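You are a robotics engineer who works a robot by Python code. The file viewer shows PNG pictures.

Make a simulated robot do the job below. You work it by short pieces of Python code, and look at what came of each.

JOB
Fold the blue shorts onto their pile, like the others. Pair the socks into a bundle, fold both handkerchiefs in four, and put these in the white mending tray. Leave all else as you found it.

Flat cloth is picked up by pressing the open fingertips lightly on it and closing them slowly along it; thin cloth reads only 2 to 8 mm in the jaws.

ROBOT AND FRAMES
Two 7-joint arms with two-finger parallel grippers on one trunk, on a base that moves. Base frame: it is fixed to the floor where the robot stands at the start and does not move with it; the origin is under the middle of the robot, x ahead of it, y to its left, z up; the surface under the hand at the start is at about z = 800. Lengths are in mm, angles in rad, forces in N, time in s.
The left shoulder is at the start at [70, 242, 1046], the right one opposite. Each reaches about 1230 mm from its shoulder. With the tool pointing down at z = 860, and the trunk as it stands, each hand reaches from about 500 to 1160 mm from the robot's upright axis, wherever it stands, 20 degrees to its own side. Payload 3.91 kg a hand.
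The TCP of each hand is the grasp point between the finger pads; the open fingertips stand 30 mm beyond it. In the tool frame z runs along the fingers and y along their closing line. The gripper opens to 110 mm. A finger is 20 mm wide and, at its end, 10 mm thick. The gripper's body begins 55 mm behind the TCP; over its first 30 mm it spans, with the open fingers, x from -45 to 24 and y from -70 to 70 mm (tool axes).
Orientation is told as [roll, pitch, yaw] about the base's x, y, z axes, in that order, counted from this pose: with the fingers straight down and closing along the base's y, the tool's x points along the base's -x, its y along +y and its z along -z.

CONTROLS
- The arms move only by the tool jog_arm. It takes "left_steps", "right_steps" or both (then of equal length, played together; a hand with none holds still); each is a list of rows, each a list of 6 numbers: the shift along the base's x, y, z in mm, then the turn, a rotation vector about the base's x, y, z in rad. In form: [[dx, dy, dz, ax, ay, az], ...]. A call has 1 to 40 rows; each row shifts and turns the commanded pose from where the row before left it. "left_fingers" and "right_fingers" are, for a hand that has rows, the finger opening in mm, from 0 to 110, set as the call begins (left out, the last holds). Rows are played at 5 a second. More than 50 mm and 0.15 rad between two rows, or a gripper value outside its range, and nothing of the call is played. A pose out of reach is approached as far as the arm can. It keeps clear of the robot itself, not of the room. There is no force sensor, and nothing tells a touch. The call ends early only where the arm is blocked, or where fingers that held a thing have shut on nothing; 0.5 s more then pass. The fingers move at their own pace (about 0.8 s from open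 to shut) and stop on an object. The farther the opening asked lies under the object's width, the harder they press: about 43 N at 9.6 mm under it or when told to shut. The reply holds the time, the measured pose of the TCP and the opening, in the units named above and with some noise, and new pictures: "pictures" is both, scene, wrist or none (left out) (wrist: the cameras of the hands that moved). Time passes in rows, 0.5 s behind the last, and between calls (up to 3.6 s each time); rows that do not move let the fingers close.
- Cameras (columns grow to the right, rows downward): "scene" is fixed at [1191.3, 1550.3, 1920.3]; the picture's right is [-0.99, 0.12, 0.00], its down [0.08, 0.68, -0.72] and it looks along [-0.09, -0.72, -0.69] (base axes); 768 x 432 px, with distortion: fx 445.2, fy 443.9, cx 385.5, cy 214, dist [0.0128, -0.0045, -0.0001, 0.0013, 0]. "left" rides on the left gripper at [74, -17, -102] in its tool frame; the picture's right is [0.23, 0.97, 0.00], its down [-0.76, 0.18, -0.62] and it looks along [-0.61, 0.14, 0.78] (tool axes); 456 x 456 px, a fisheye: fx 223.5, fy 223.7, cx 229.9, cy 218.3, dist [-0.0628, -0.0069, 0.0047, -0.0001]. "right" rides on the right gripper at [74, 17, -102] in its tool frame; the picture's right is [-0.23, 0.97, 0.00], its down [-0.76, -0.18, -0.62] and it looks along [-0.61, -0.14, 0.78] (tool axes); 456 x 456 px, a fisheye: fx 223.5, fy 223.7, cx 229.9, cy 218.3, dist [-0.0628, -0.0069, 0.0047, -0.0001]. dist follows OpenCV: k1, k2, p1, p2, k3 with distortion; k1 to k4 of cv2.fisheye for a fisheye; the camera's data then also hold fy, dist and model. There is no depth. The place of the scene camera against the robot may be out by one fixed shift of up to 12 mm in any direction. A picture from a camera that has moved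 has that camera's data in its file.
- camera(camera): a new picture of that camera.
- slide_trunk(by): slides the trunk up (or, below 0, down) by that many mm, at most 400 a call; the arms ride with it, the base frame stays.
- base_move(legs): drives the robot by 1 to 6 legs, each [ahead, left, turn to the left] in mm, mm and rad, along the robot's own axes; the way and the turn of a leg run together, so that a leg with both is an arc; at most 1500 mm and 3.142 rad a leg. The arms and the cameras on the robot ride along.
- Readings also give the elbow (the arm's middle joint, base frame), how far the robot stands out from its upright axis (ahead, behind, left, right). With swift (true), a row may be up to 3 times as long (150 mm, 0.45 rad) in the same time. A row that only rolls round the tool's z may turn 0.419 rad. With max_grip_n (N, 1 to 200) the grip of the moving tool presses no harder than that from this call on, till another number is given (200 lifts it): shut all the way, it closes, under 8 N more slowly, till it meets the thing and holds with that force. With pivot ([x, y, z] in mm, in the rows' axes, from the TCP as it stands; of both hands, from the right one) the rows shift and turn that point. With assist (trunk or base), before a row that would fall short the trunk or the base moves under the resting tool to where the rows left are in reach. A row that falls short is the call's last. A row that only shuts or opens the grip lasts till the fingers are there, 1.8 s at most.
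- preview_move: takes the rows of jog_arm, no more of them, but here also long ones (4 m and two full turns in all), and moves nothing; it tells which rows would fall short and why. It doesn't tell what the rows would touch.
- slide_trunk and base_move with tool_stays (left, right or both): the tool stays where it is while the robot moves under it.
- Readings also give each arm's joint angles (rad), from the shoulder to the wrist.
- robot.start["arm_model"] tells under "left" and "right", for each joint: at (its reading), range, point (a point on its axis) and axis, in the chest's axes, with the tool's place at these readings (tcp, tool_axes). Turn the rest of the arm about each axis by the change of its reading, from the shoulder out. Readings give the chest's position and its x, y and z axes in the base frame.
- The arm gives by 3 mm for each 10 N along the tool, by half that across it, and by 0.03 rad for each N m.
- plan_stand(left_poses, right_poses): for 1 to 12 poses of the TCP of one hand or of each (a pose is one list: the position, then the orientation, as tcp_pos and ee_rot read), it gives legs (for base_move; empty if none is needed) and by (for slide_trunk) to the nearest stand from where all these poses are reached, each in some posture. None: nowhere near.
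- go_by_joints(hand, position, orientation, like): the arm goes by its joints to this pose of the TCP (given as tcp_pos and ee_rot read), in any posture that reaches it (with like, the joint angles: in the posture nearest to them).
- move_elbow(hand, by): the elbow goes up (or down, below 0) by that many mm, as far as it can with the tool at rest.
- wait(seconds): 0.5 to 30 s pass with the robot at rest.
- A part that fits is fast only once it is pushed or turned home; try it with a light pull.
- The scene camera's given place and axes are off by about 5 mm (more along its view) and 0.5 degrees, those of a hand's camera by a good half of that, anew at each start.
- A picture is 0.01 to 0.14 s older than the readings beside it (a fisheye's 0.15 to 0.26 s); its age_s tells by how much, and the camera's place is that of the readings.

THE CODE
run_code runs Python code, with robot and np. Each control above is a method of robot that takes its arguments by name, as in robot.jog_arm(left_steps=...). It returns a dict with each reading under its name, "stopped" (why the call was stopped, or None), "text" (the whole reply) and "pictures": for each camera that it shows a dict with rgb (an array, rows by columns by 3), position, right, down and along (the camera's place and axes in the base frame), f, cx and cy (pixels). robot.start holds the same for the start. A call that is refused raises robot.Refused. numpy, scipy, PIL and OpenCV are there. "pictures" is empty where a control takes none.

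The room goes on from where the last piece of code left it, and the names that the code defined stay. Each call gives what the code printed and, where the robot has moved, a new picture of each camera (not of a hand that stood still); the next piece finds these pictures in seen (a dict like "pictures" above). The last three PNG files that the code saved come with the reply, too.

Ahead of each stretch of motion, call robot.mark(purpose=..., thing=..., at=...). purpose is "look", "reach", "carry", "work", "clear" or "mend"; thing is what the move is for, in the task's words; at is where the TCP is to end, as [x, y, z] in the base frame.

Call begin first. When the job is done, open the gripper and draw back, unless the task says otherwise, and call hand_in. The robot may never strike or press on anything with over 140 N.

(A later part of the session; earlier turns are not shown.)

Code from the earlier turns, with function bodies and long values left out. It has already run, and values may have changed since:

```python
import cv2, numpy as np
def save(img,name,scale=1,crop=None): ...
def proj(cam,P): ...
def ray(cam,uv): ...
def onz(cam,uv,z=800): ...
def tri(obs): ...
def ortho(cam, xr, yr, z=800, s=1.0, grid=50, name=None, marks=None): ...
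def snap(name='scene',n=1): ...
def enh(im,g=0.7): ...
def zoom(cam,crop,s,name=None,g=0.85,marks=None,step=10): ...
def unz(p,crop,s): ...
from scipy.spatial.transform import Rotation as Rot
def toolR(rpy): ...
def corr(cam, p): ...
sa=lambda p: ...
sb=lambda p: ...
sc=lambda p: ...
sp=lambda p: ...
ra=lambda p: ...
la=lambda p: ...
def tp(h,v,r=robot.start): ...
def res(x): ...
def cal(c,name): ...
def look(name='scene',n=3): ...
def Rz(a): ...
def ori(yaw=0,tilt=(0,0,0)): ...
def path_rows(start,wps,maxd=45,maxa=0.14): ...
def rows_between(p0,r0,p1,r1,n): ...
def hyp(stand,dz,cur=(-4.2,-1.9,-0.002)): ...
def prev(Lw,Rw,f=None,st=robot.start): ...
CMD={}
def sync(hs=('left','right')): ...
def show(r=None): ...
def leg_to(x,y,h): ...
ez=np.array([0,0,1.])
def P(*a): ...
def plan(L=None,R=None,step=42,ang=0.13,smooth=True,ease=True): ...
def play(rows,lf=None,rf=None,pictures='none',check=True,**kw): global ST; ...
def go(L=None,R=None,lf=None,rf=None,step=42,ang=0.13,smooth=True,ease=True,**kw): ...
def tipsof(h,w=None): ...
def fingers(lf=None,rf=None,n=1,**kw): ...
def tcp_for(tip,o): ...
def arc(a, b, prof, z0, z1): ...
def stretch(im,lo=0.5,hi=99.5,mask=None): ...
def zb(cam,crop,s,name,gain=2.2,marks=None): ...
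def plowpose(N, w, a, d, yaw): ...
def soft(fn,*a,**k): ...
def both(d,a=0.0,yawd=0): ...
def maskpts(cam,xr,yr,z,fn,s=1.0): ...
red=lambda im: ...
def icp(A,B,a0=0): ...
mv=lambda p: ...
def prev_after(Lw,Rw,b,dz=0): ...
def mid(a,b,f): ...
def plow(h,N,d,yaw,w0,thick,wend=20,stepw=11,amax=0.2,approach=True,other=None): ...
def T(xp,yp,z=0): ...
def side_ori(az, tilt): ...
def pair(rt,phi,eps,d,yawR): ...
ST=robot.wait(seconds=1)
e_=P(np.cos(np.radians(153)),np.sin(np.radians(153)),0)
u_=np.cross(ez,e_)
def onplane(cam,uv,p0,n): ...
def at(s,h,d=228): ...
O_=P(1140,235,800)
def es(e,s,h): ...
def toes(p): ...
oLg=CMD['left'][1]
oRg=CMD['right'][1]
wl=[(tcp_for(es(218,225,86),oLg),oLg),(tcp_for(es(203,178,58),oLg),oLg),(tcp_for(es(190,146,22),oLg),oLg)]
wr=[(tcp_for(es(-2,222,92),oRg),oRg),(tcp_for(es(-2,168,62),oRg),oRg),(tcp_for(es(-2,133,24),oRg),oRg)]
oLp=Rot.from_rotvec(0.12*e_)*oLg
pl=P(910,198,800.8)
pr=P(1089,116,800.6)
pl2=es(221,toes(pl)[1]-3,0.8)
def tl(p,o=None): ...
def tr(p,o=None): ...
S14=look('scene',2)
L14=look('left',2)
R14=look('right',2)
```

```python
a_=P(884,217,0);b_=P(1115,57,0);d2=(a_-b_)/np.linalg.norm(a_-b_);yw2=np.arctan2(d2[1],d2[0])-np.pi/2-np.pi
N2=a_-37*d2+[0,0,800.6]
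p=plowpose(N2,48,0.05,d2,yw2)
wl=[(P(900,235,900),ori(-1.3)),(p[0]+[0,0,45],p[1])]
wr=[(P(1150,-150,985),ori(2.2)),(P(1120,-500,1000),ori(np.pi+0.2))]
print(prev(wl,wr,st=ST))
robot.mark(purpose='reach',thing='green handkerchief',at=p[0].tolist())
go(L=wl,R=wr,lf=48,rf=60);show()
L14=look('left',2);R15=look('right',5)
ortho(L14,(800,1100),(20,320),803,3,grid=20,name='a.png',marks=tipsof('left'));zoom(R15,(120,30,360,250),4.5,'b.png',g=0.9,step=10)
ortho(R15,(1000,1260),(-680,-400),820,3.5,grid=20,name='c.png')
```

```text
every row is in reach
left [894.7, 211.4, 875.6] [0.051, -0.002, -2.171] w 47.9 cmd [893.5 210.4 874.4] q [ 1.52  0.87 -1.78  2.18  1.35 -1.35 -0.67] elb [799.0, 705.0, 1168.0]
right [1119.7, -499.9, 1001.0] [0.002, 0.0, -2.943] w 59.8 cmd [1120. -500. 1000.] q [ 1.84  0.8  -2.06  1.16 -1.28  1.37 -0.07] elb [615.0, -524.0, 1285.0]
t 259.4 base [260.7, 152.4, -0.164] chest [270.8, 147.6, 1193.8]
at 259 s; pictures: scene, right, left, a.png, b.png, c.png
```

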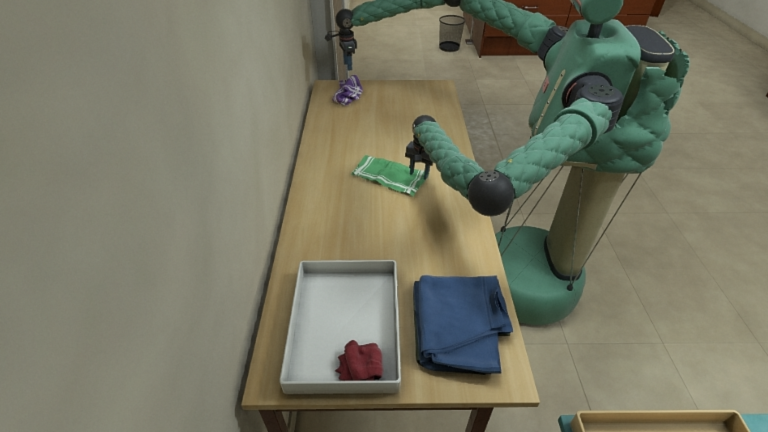

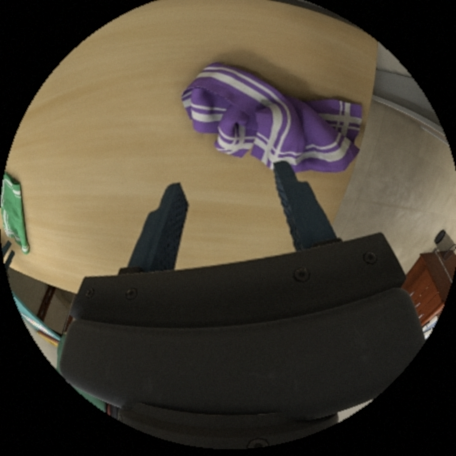

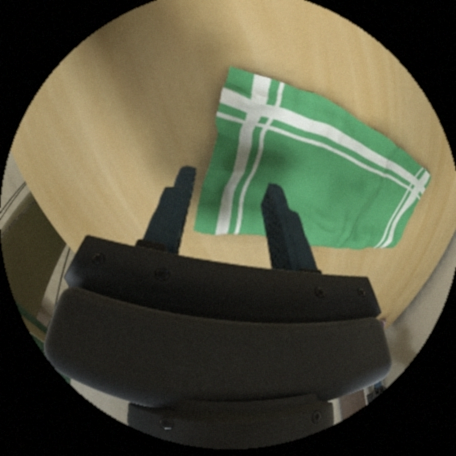

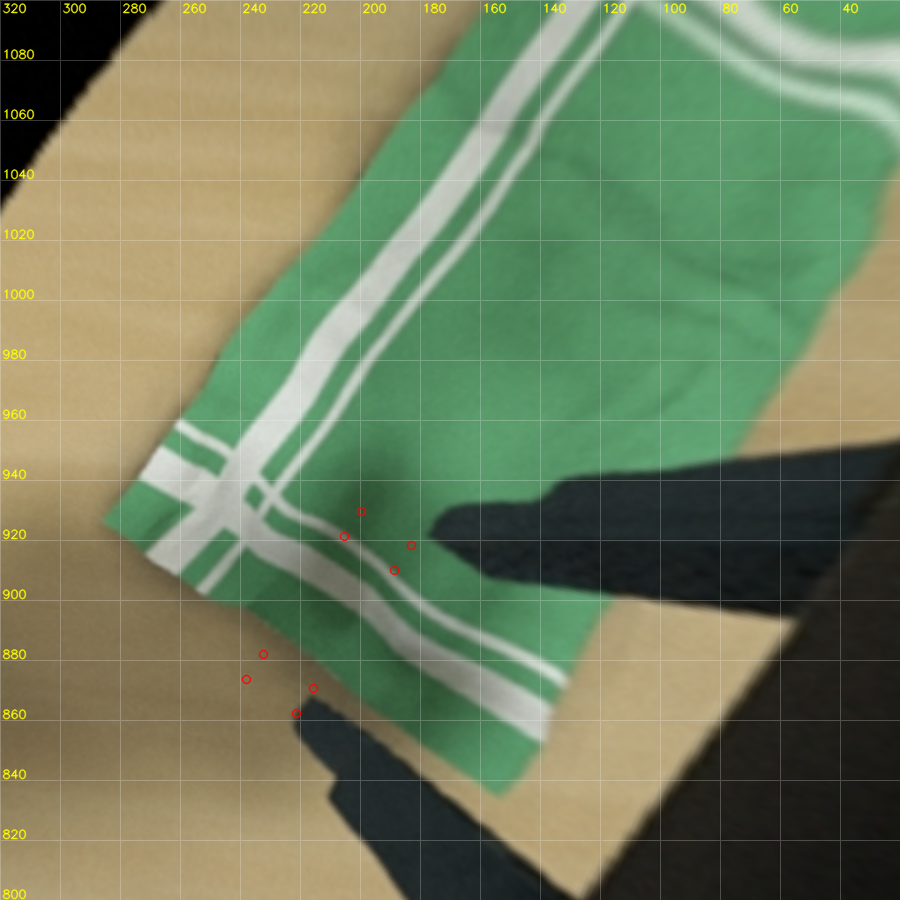

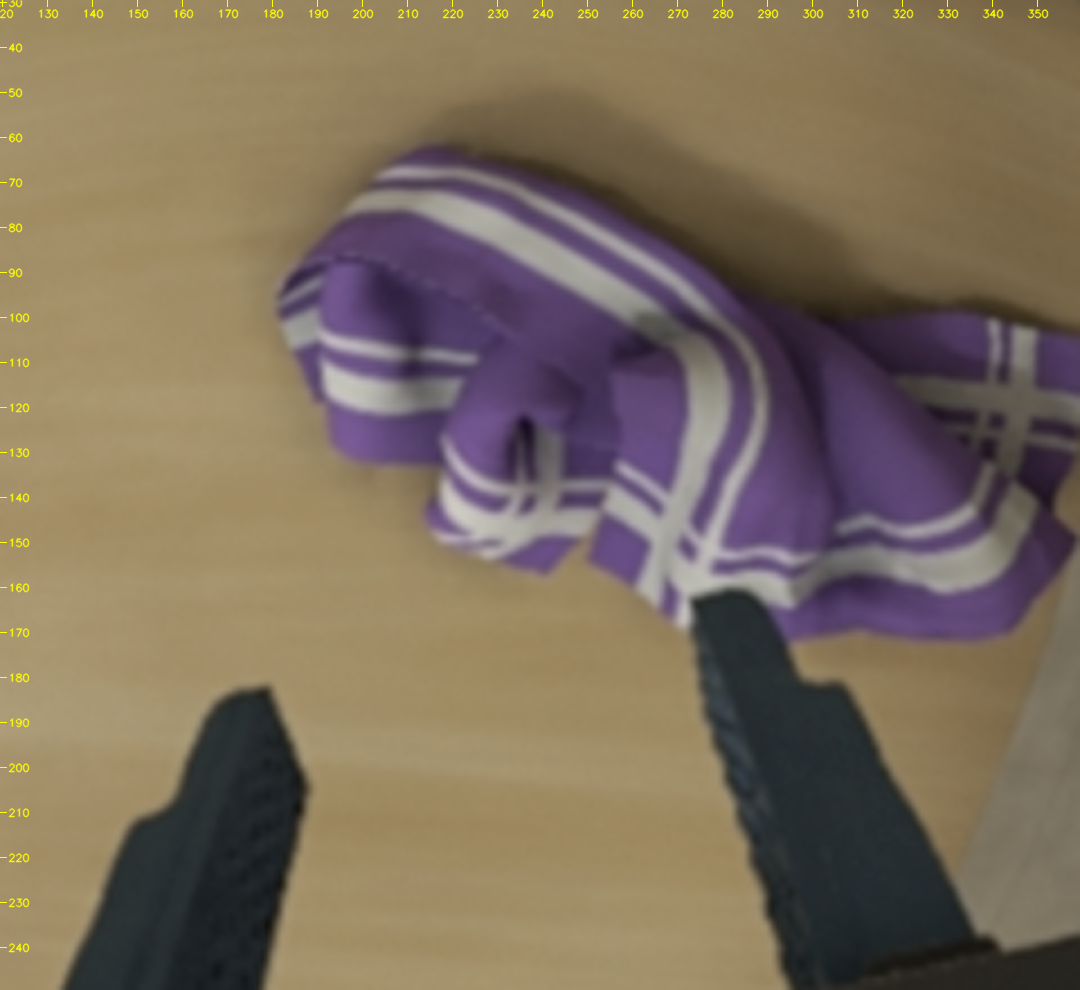

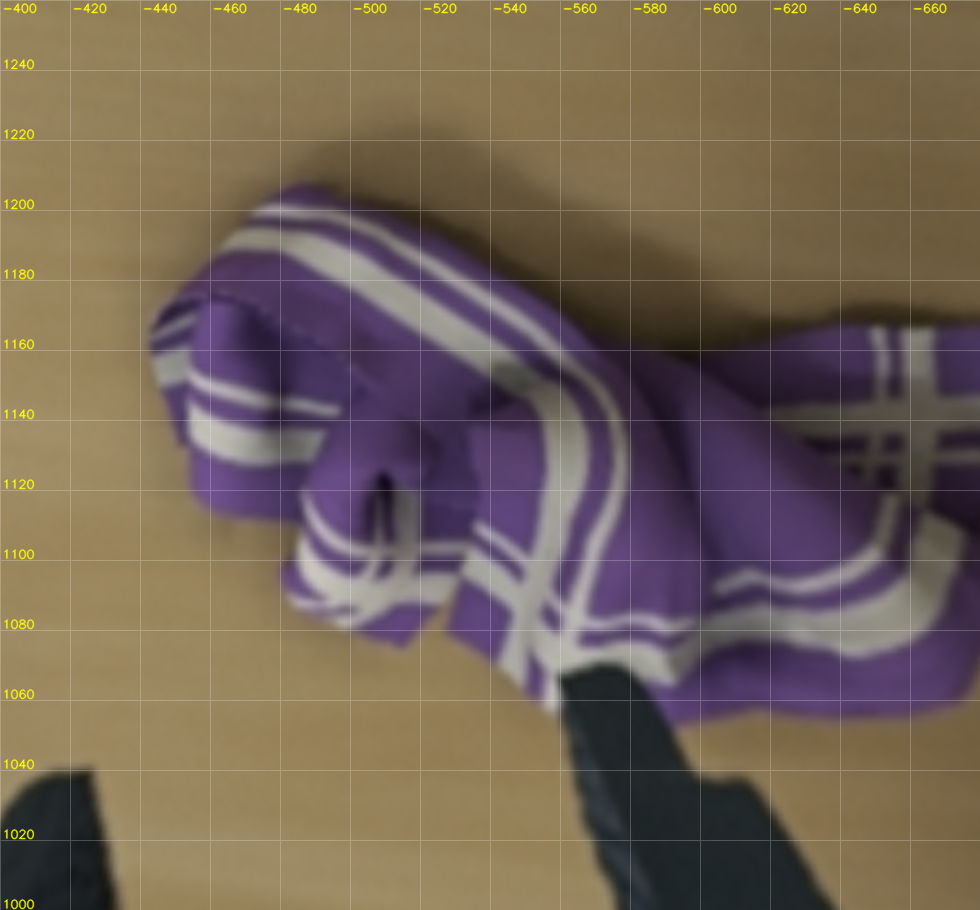

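```python
N2=P(913,199,800.4)
plow('left',N2,d2,yw2,48,2.4,wend=16,stepw=11,amax=0.1)
L14=look('left',2);zoom(L14,(100,0,456,280),3,'a.png',g=0.8,step=20)
```

```text
down [892.6, 214.3, 831.9] [892.  213.6 829.1]
STOPPED stopped in row 1 (left hand): the held thing left the tool; the commanded pose is now the measured one
grip 1.7 [905.3, 206.7, 832.1] [905.4 206.9 832. ]
at 264 s; pictures: scene, left, a.png
```

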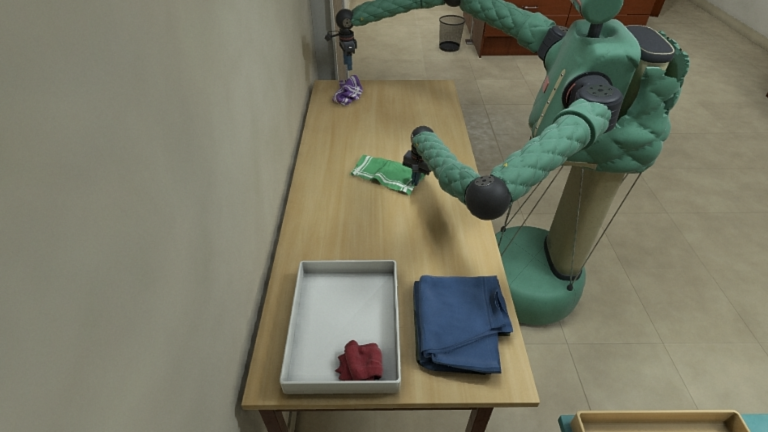

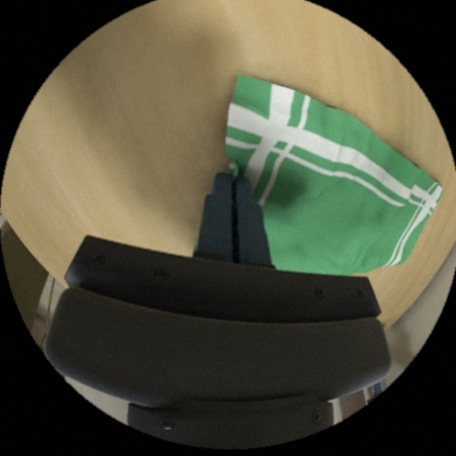

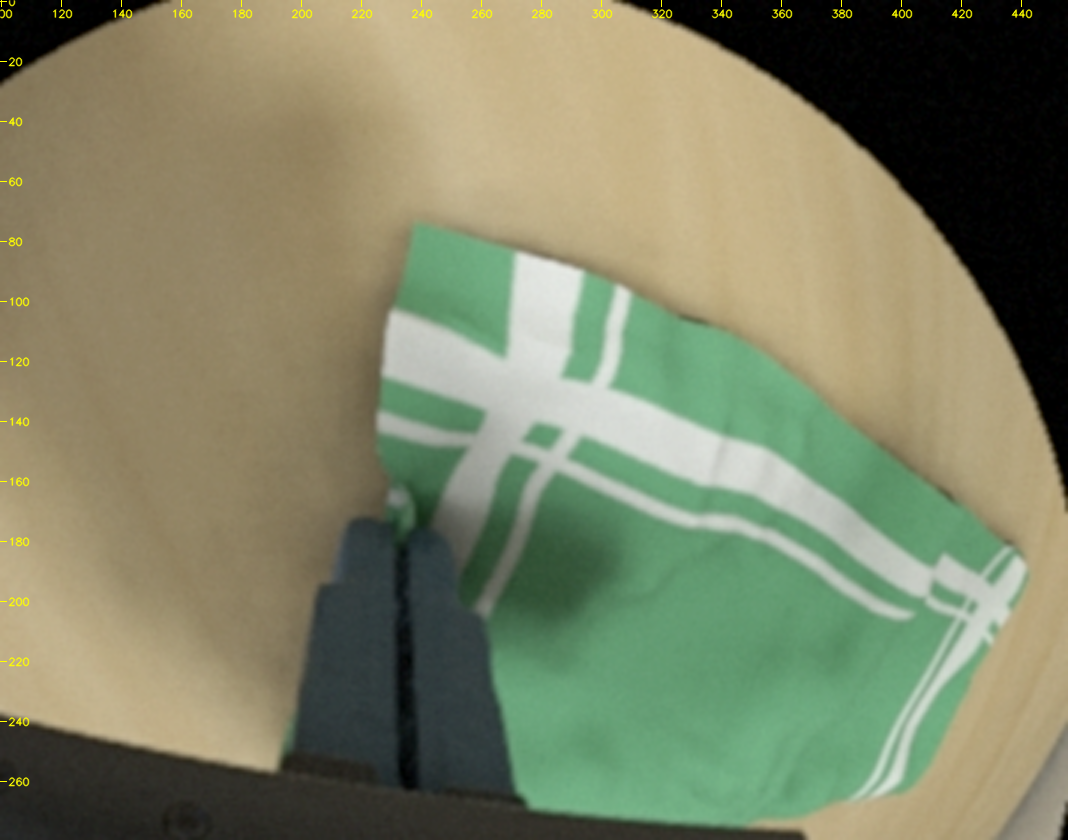

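```python
L14=look('left',8);zoom(L14,(205,135,275,205),14,'a.png',g=0.7,step=5)
S14=look('scene',4);zoom(S14,(340,140,450,200),10,'b.png',g=0.8)
```

```text
at 264 s; pictures: a.png, b.png
```

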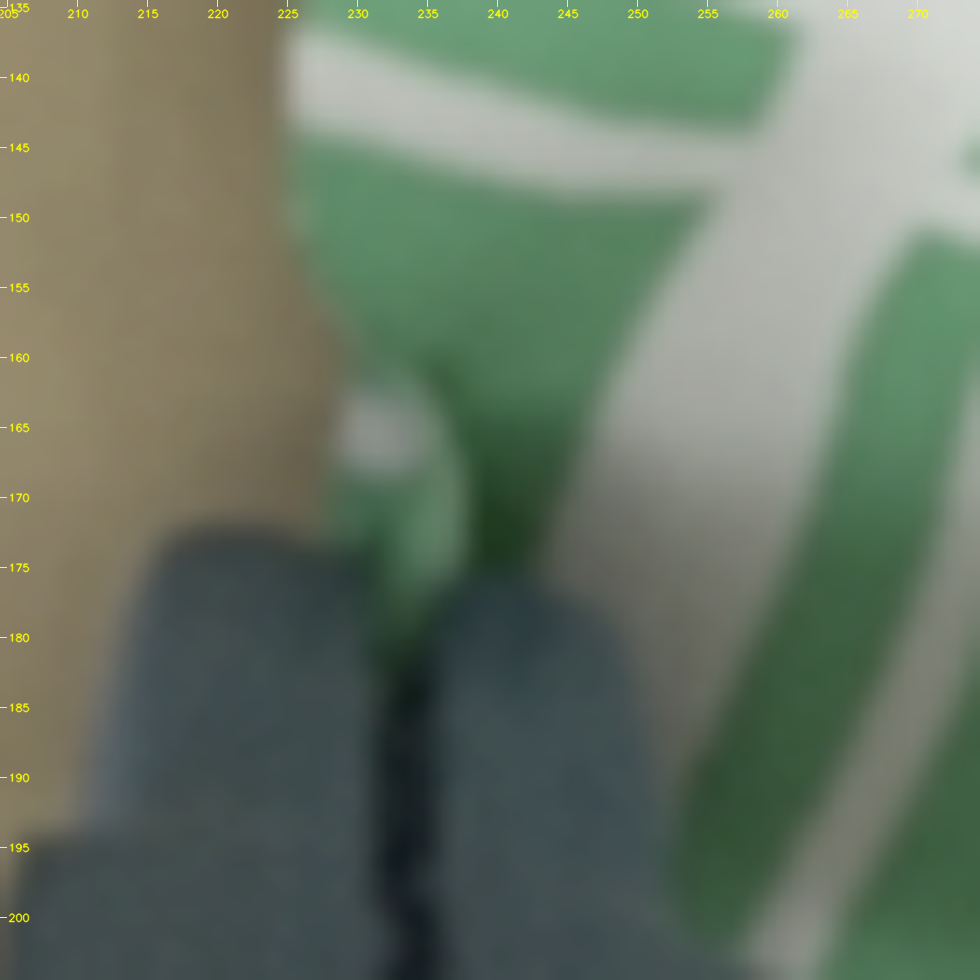

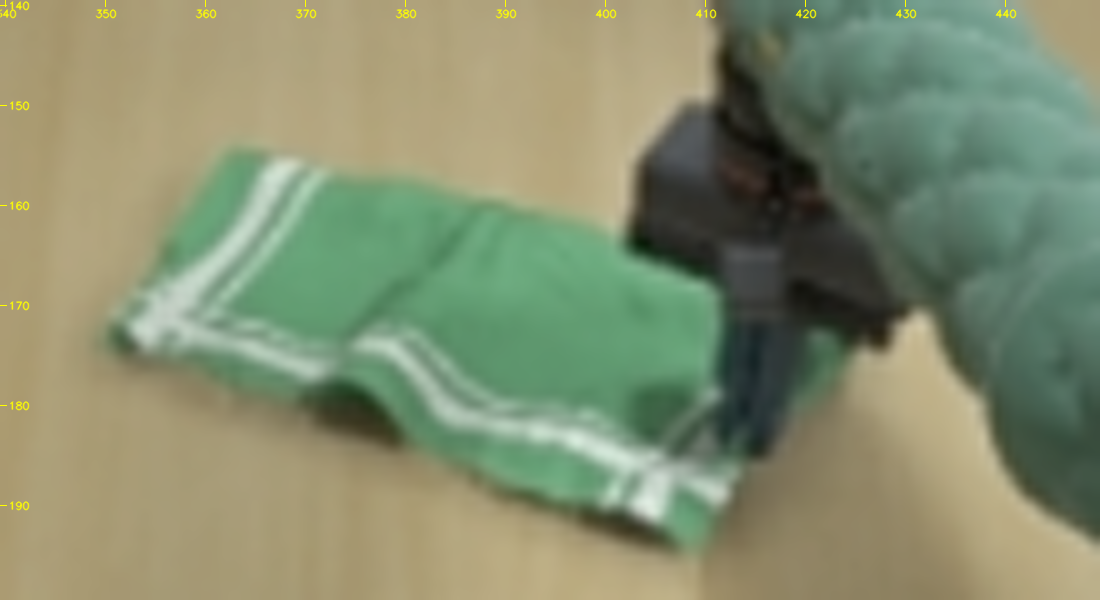

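```python
o2=ori(yw2);t0=tp('left',(0,0,30),ST)
robot.mark(purpose='work',thing='green handkerchief',at=[1105,65,838])
go(L=[tl(t0+12*d2+[0,0,4],o2),tl(t0+32*d2+[0,0,10],o2),tl(t0+25*d2+[0,0,45],o2),tl(t0-5*d2+[0,0,85],o2)],step=14);show()
L14=look('left',2);zoom(L14,(100,0,456,280),3,'a.png',g=0.8,step=20)
S14=look('scene',2);zoom(S14,(340,140,450,200),10,'b.png',g=0.8);ortho(S14,(750,1300),(-150,450),802,1.8,name='c.png')
```

```text
left [911.6, 202.1, 917.0] [0.0, -0.002, -2.173] w 1.7 cmd [911.7 202.4 917.2] q [ 1.57  0.84 -1.74  2.14  1.47 -1.42 -0.71] elb [810.0, 692.0, 1189.0]
right [1119.9, -499.6, 1000.9] [0.002, 0.0, -2.941] w 59.8 cmd [1120. -500. 1000.] q [ 1.84  0.8  -2.06  1.17 -1.28  1.37 -0.07] elb [615.0, -524.0, 1285.0]
t 266.8 base [260.7, 152.4, -0.164] chest [271.0, 147.3, 1193.5]
at 267 s; pictures: scene, left, a.png, b.png, c.png
```

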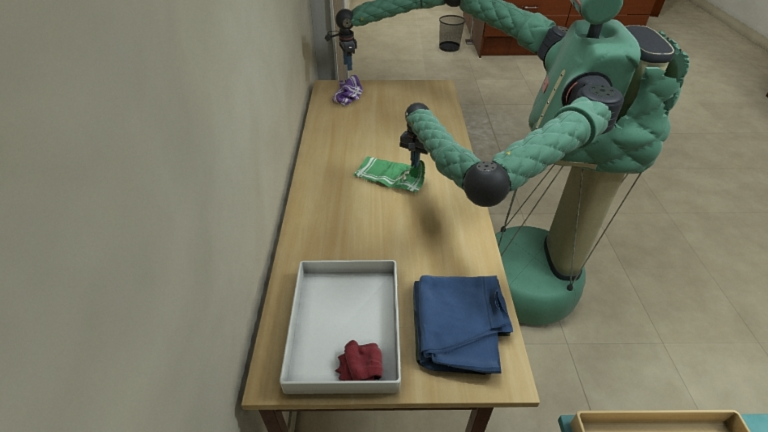

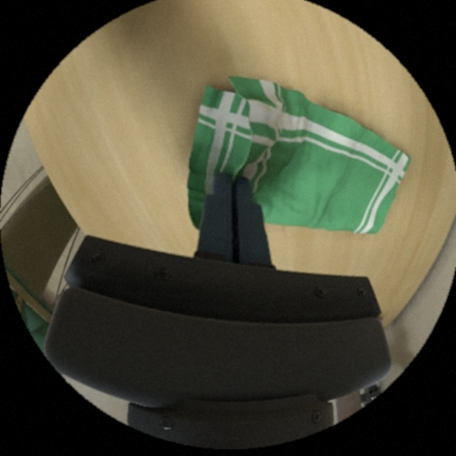

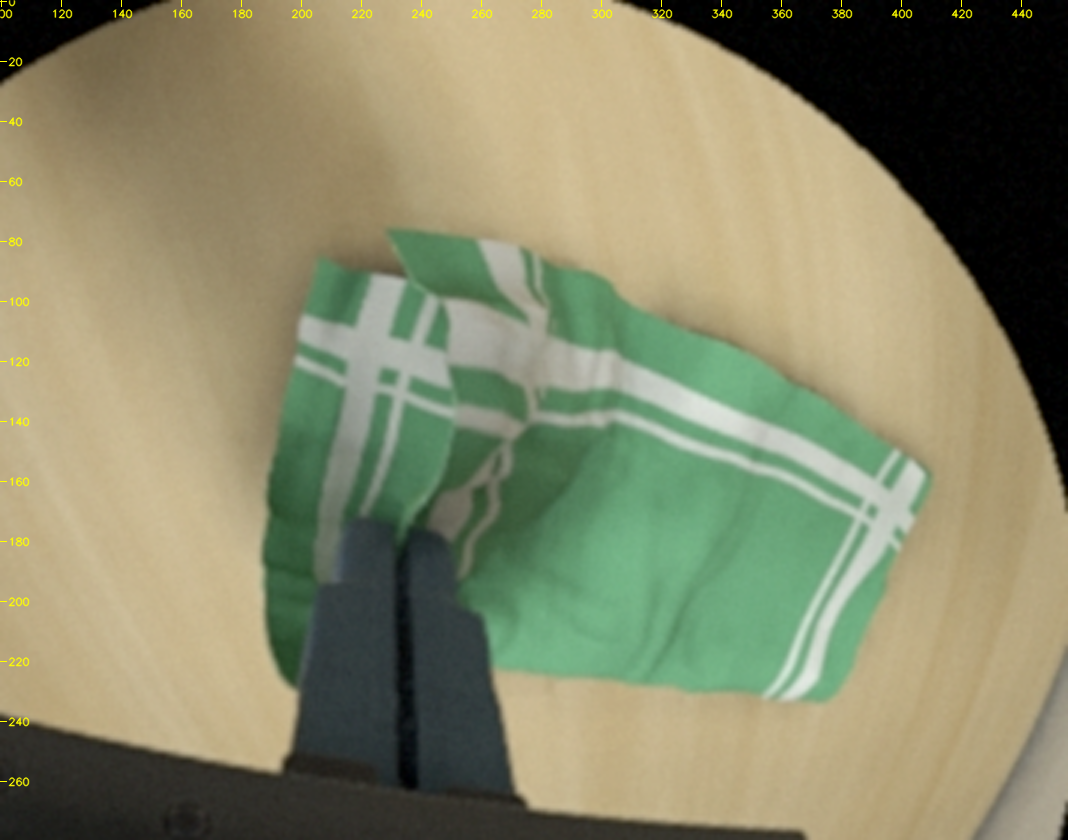

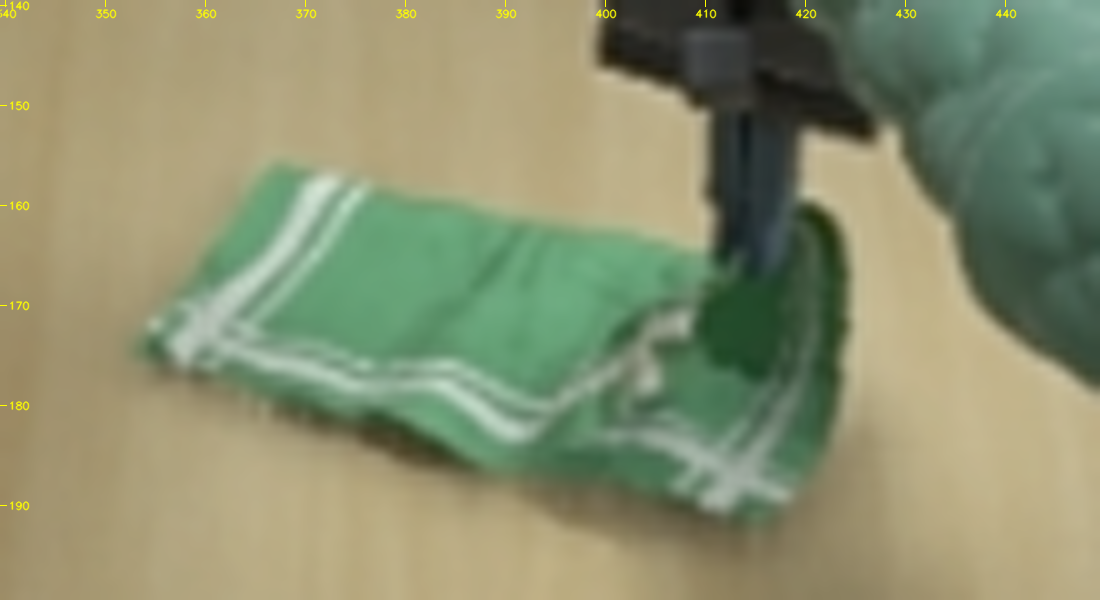

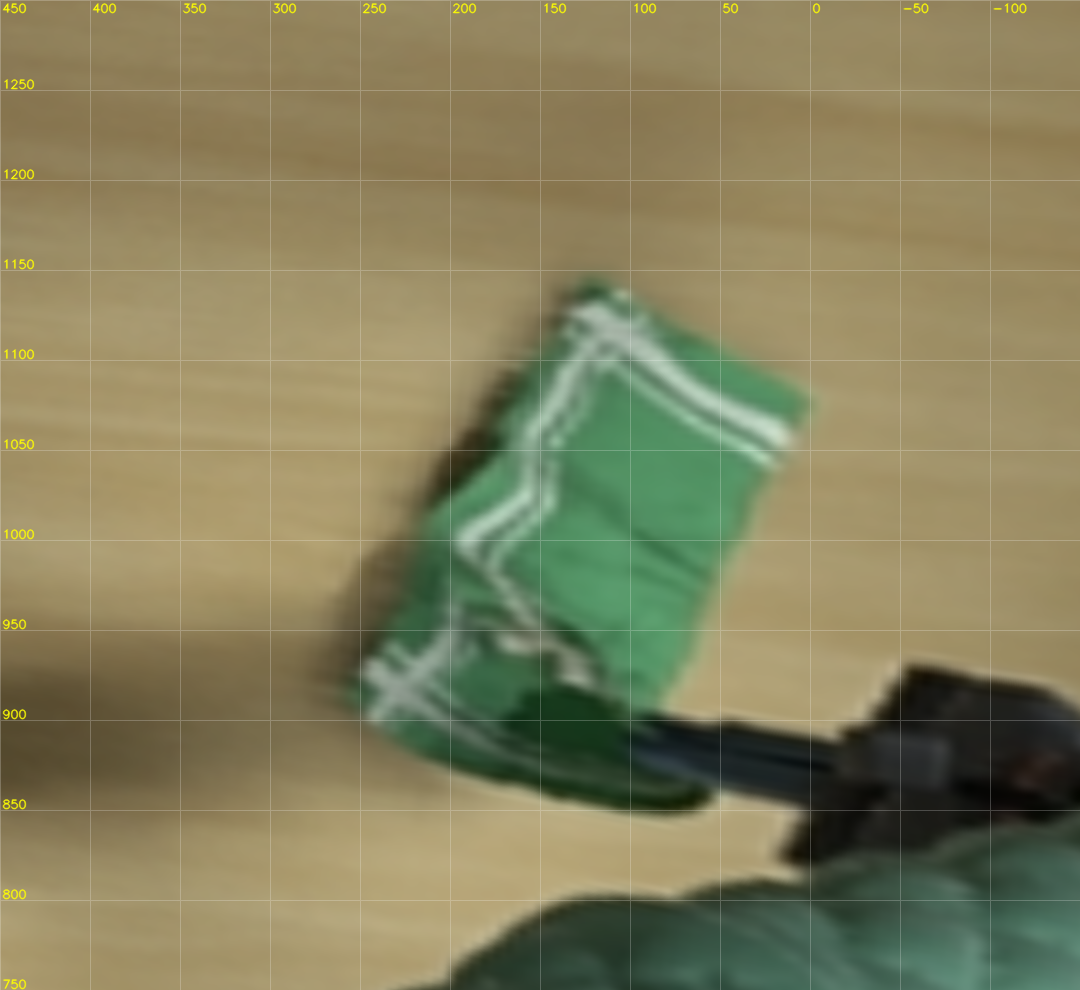

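```python
lc=onz(L14,(206,86),803)[0];lm=onz(L14,(190,150),806)[0];print(lc,lm)
rc=onz(L14,(410,158),806)[0];rf=onz(L14,(377,233),806)[0];print(rc,rf,np.linalg.norm(lc-rc))
ortho(L14,(800,1200),(-50,320),803,2.6,grid=20,name='a.png',marks=tipsof('left'))
```

```text
[913.025 268.958 803.   ] [872.25  214.382 806.   ]
[1140.864  126.184  806.   ] [1082.974    5.576  806.   ] 268.8942806736567
at 267 s; pictures: a.png
```

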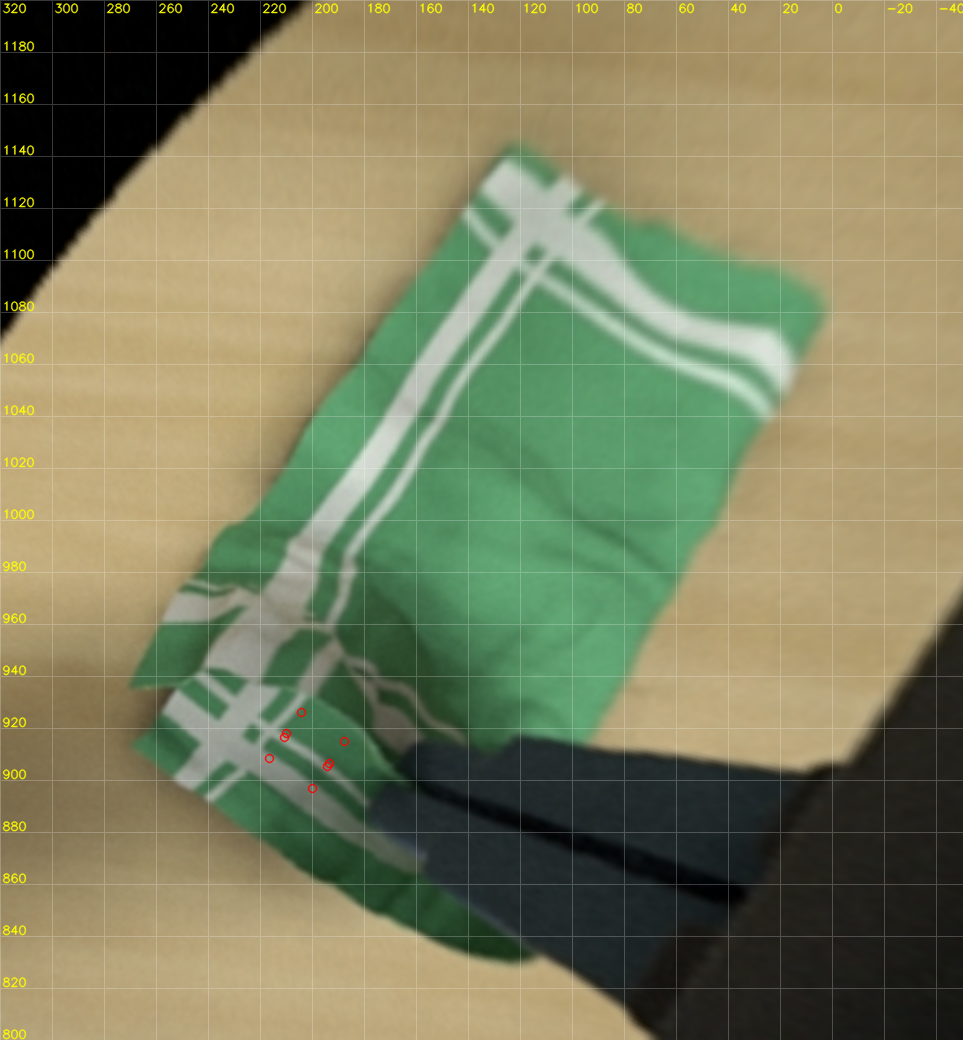

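```python
d2=P(np.cos(np.radians(147.9)),np.sin(np.radians(147.9)),0);yw2=np.radians(147.9-270);o2=ori(yw2)
robot.mark(purpose='mend',thing='green handkerchief',at=[885,197,835])
tt=P(884,198,805)
go(L=[tl(tt-8*d2+[0,0,35],o2),tl(tt,o2)],step=16)
soft(fingers,20,None)
go(L=[tl(tt-8*d2+[0,0,32],o2)],lf=58,step=12);show()
L14=look('left',3);ortho(L14,(800,1100),(20,320),803,3,grid=20,name='a.png',marks=tipsof('left'))
S14=look('scene',2);zoom(S14,(340,140,450,200),10,'b.png',g=0.8)
```

```text
left [890.4, 193.8, 867.5] [0.003, 0.005, -2.128] w 57.5 cmd [890.8 193.7 867. ] q [ 1.51  0.82 -1.78  2.15  1.38 -1.38 -0.61] elb [814.0, 683.0, 1162.0]
right [1119.9, -499.6, 1000.9] [0.002, 0.0, -2.943] w 59.8 cmd [1120. -500. 1000.] q [ 1.84  0.8  -2.06  1.17 -1.28  1.37 -0.07] elb [615.0, -524.0, 1286.0]
t 270.4 base [260.7, 152.4, -0.164] chest [270.9, 147.2, 1195.0]
at 270 s; pictures: scene, left, a.png, b.png
```

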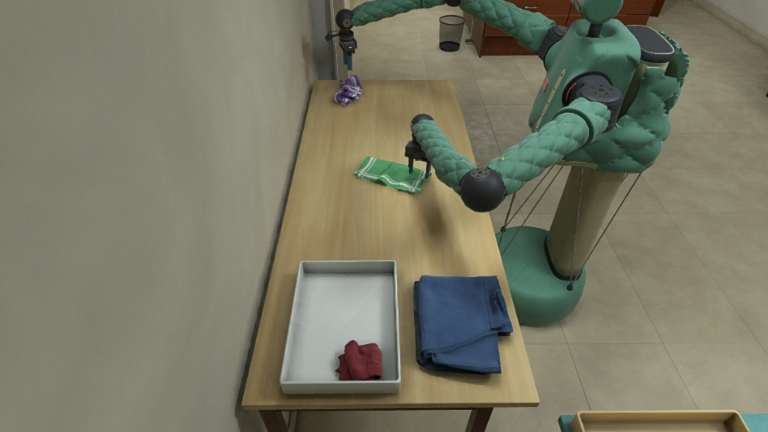

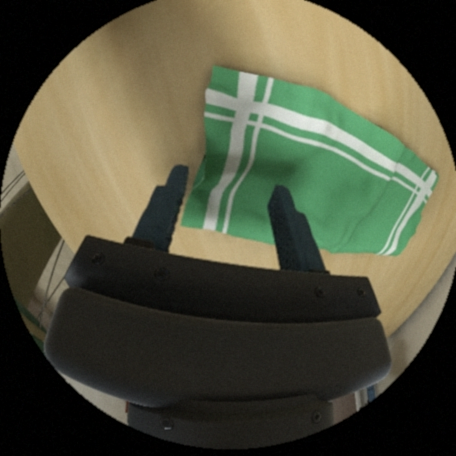

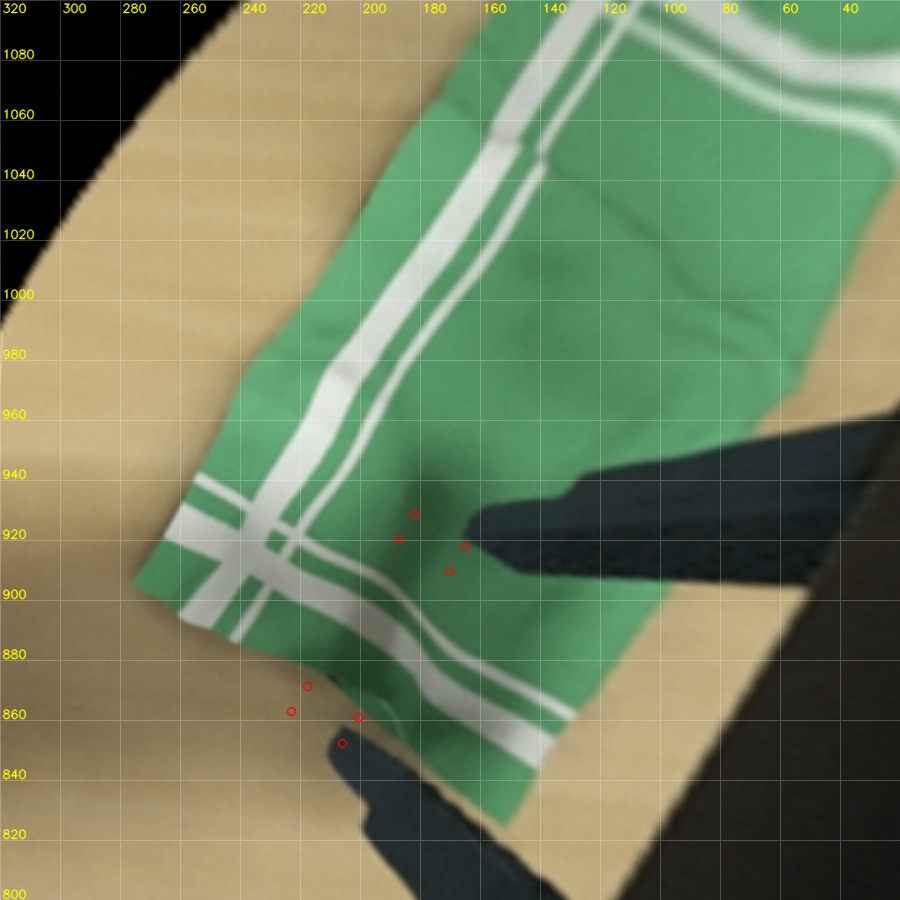

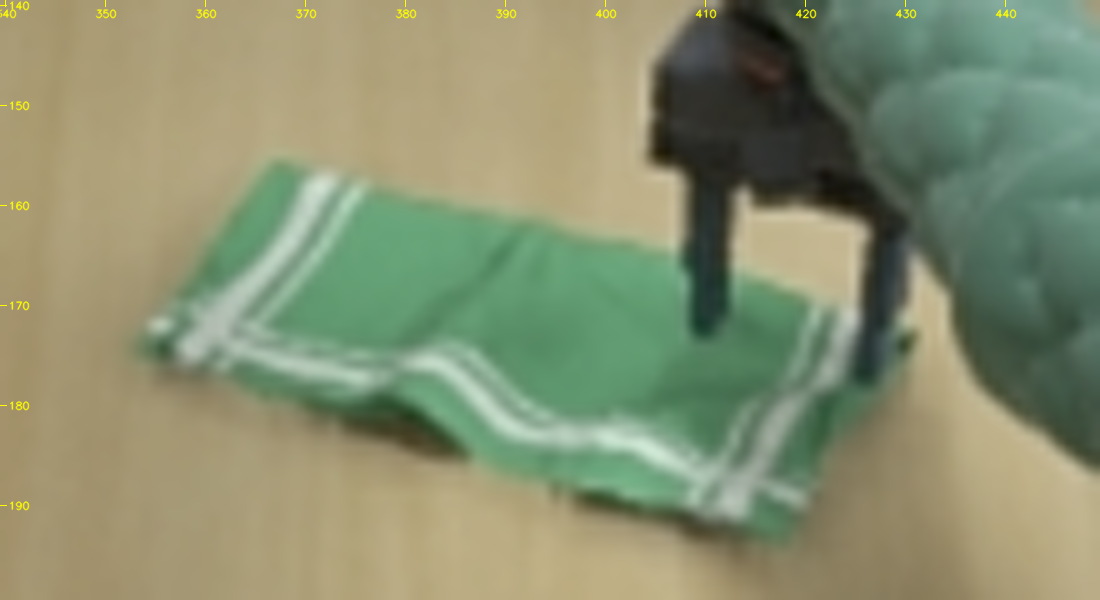

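```python
def plow2(h,N,d,yaw,w0,thick,wend=18,stepw=11,amax=0.2,stop_at=None,approach=True):
    ws=list(np.linspace(w0,wend,int(np.ceil((w0-wend)/stepw))+1))
    k='L' if h=='left' else 'R';f='lf' if h=='left' else 'rf'
    al=lambda w:min(amax,thick/(w+10))
    if approach:
        p=plowpose(N,w0,al(w0),d,yaw);go(step=14,**{k:[(p[0]+[0,0,12],p[1]),p],f:w0})
        print('down',ST[h+'_tcp_pos'],np.round(CMD[h][0],1),ST[h+'_ee_rot'])
    for w in ws[1:]:
        soft(go,ease=False,check=False,**{k:[plowpose(N,w,al(w),d,yaw)],f:float(w)})
        print(ST[h+'_gripper_width'],ST[h+'_tcp_pos'])
N2=P(915,179,798.3)
plow2('left',N2,d2,yw2,62,1.2,wend=30)
L14=look('left',3);zoom(L14,(130,40,340,250),4.5,'a.png',g=0.8,step=20)
```

```text
down [888.5, 195.7, 831.1] [888.3 195.7 827.8] [0.021, 0.002, -2.128]
51.3 [892.3, 193.3, 831.1]
40.1 [896.7, 189.6, 831.1]
30.3 [901.1, 186.8, 831.1]
at 274 s; pictures: scene, left, a.png
```

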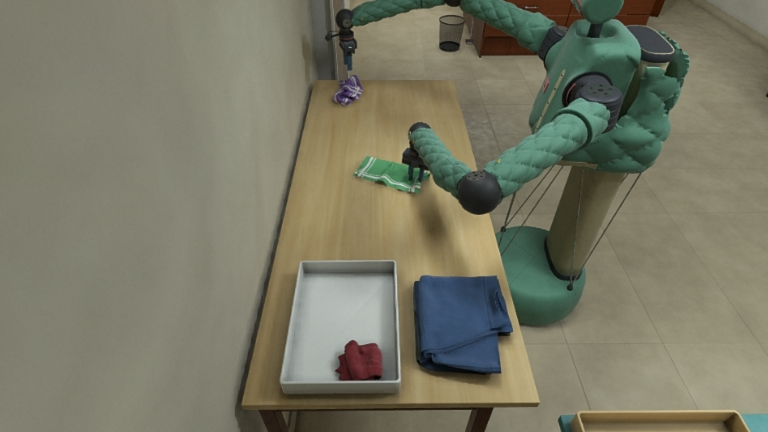

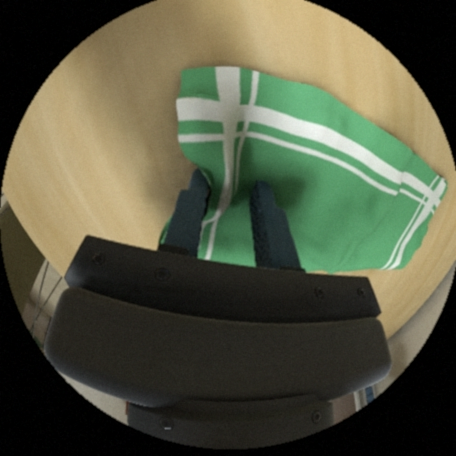

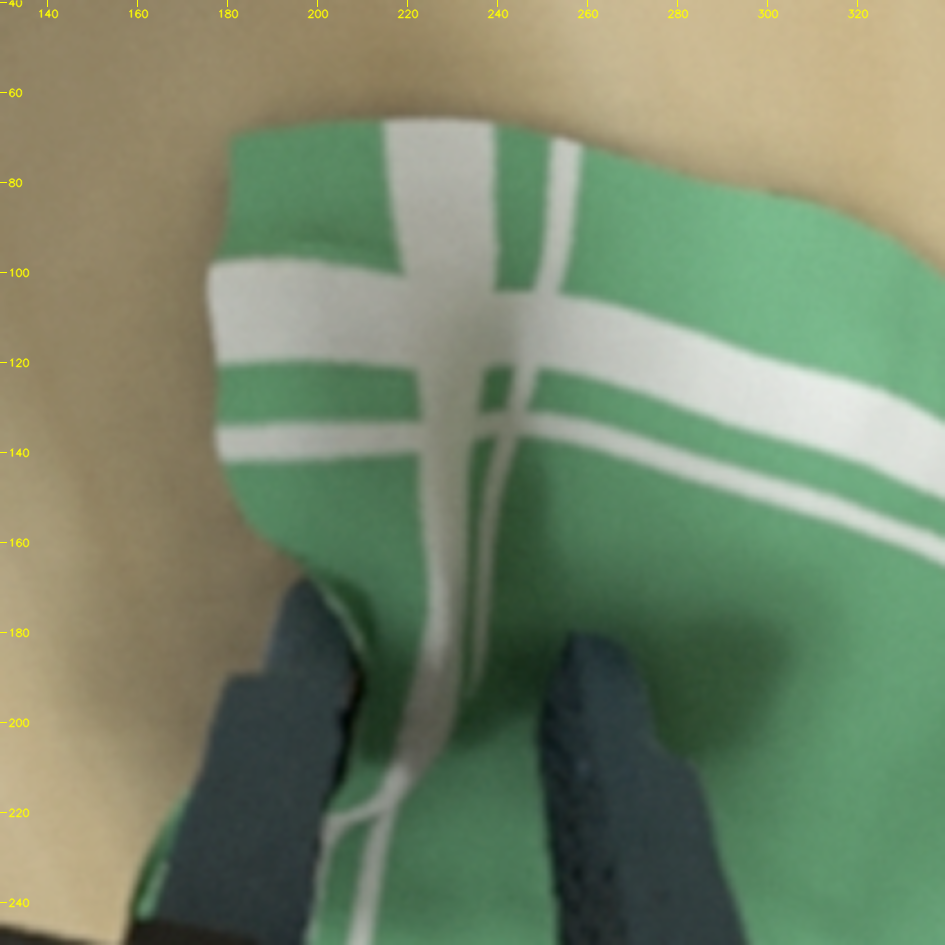

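```python
soft(go,L=[plowpose(N2,19,0.035,d2,yw2)],lf=19,ease=False,check=False)
soft(fingers,0,None);show()
t0=tp('left',(0,0,30),ST)
robot.mark(purpose='work',thing='green handkerchief',at=[1070,90,838])
go(L=[tl(t0+10*d2+[0,0,8],o2),tl(t0+6*d2+[0,0,40],o2),tl(t0-30*d2+[0,0,70],o2)],step=14);show()
L14=look('left',2);zoom(L14,(100,0,456,280),3,'a.png',g=0.8,step=20)
S14=look('scene',2);zoom(S14,(340,140,450,200),10,'b.png',g=0.8);ortho(L14,(800,1200),(-50,320),803,2.6,grid=20,name='c.png',marks=tipsof('left'))
```

```text
left [905.2, 184.1, 831.5] [0.037, 0.004, -2.131] w 3.1 cmd [906.1 184.6 827.9] q [ 1.47  0.8  -1.8   2.11  1.31 -1.33 -0.62] elb [820.0, 672.0, 1146.0]
right [1119.7, -499.6, 1001.1] [0.002, 0.0, -2.943] w 59.8 cmd [1120. -500. 1000.] q [ 1.84  0.8  -2.06  1.16 -1.28  1.37 -0.07] elb [616.0, -523.0, 1285.0]
t 279.8 base [260.7, 152.4, -0.164] chest [270.1, 147.3, 1194.3]
left [931.1, 167.9, 901.3] [0.002, 0.0, -2.131] w 2.7 cmd [931.6 167.7 901.5] q [ 1.55  0.77 -1.74  2.06  1.46 -1.41 -0.66] elb [832.0, 658.0, 1180.0]
right [1120.0, -499.5, 1000.9] [0.002, 0.0, -2.941] w 59.8 cmd [1120. -500. 1000.] q [ 1.84  0.8  -2.06  1.17 -1.28  1.37 -0.07] elb [615.0, -524.0, 1286.0]
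t 281.8 base [260.7, 152.4, -0.164] chest [271.3, 146.9, 1194.5]
at 282 s; pictures: scene, left, a.png, b.png, c.png
```

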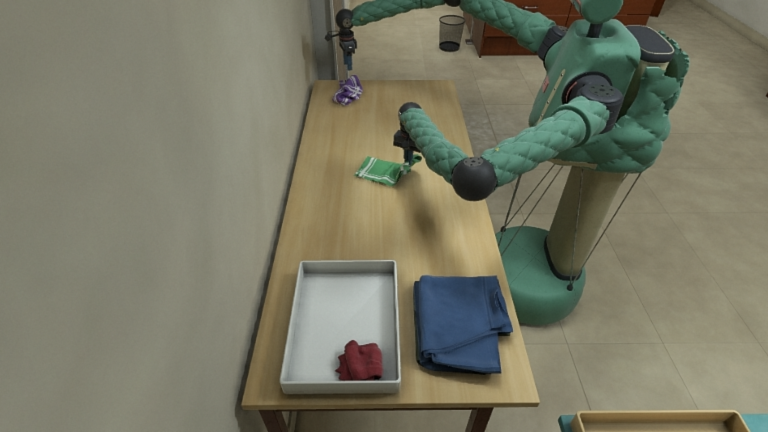

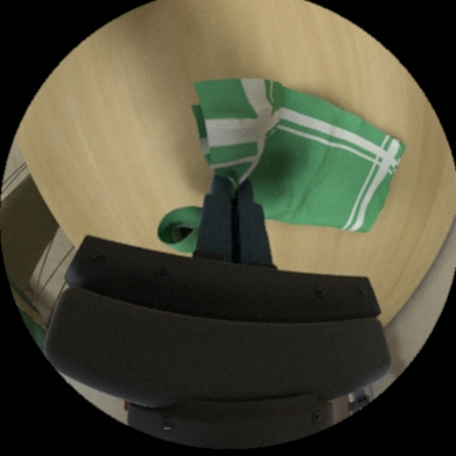

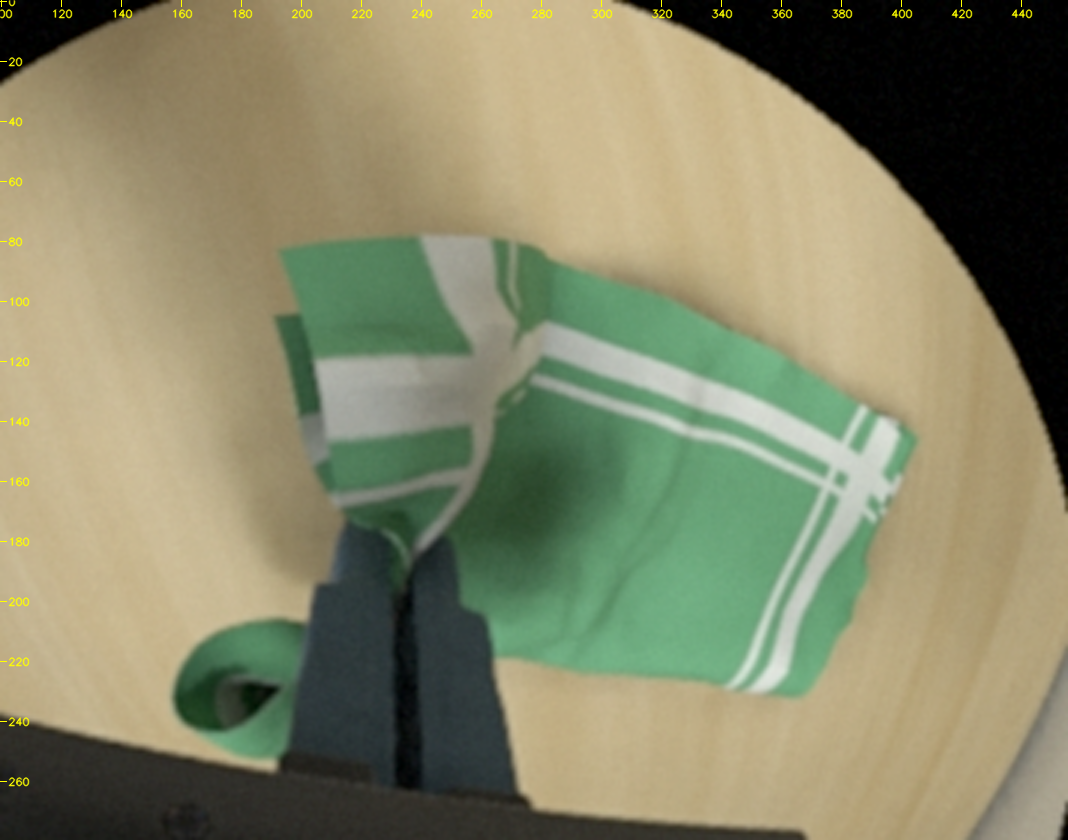

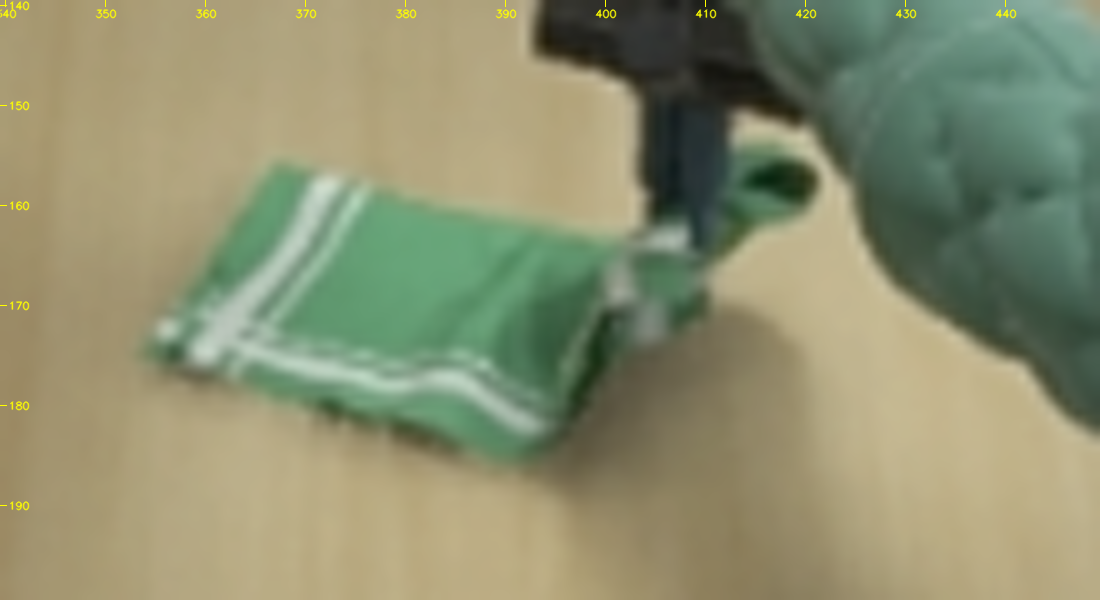

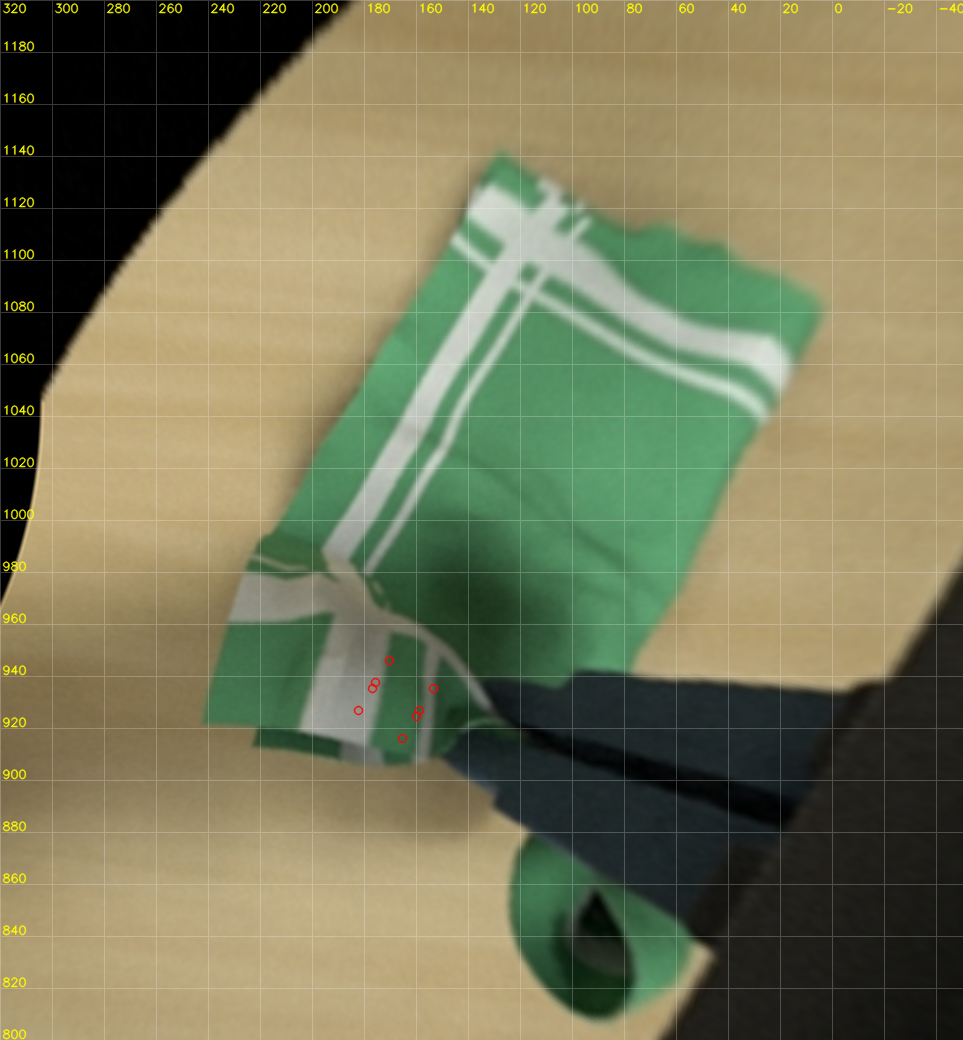

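```python
sync()
show()
```

```text
left [931.1, 167.9, 901.3] [0.002, 0.0, -2.131] w 2.7 cmd [931.1 167.9 901.3] q [ 1.55  0.77 -1.74  2.06  1.46 -1.41 -0.66] elb [832.0, 658.0, 1180.0]
right [1120.0, -499.5, 1000.9] [0.002, 0.0, -2.941] w 59.8 cmd [1120.  -499.5 1000.9] q [ 1.84  0.8  -2.06  1.17 -1.28  1.37 -0.07] elb [615.0, -524.0, 1286.0]
t 281.8 base [260.7, 152.4, -0.164] chest [271.3, 146.9, 1194.5]
at 282 s; pictures: none, as the robot has not moved
```

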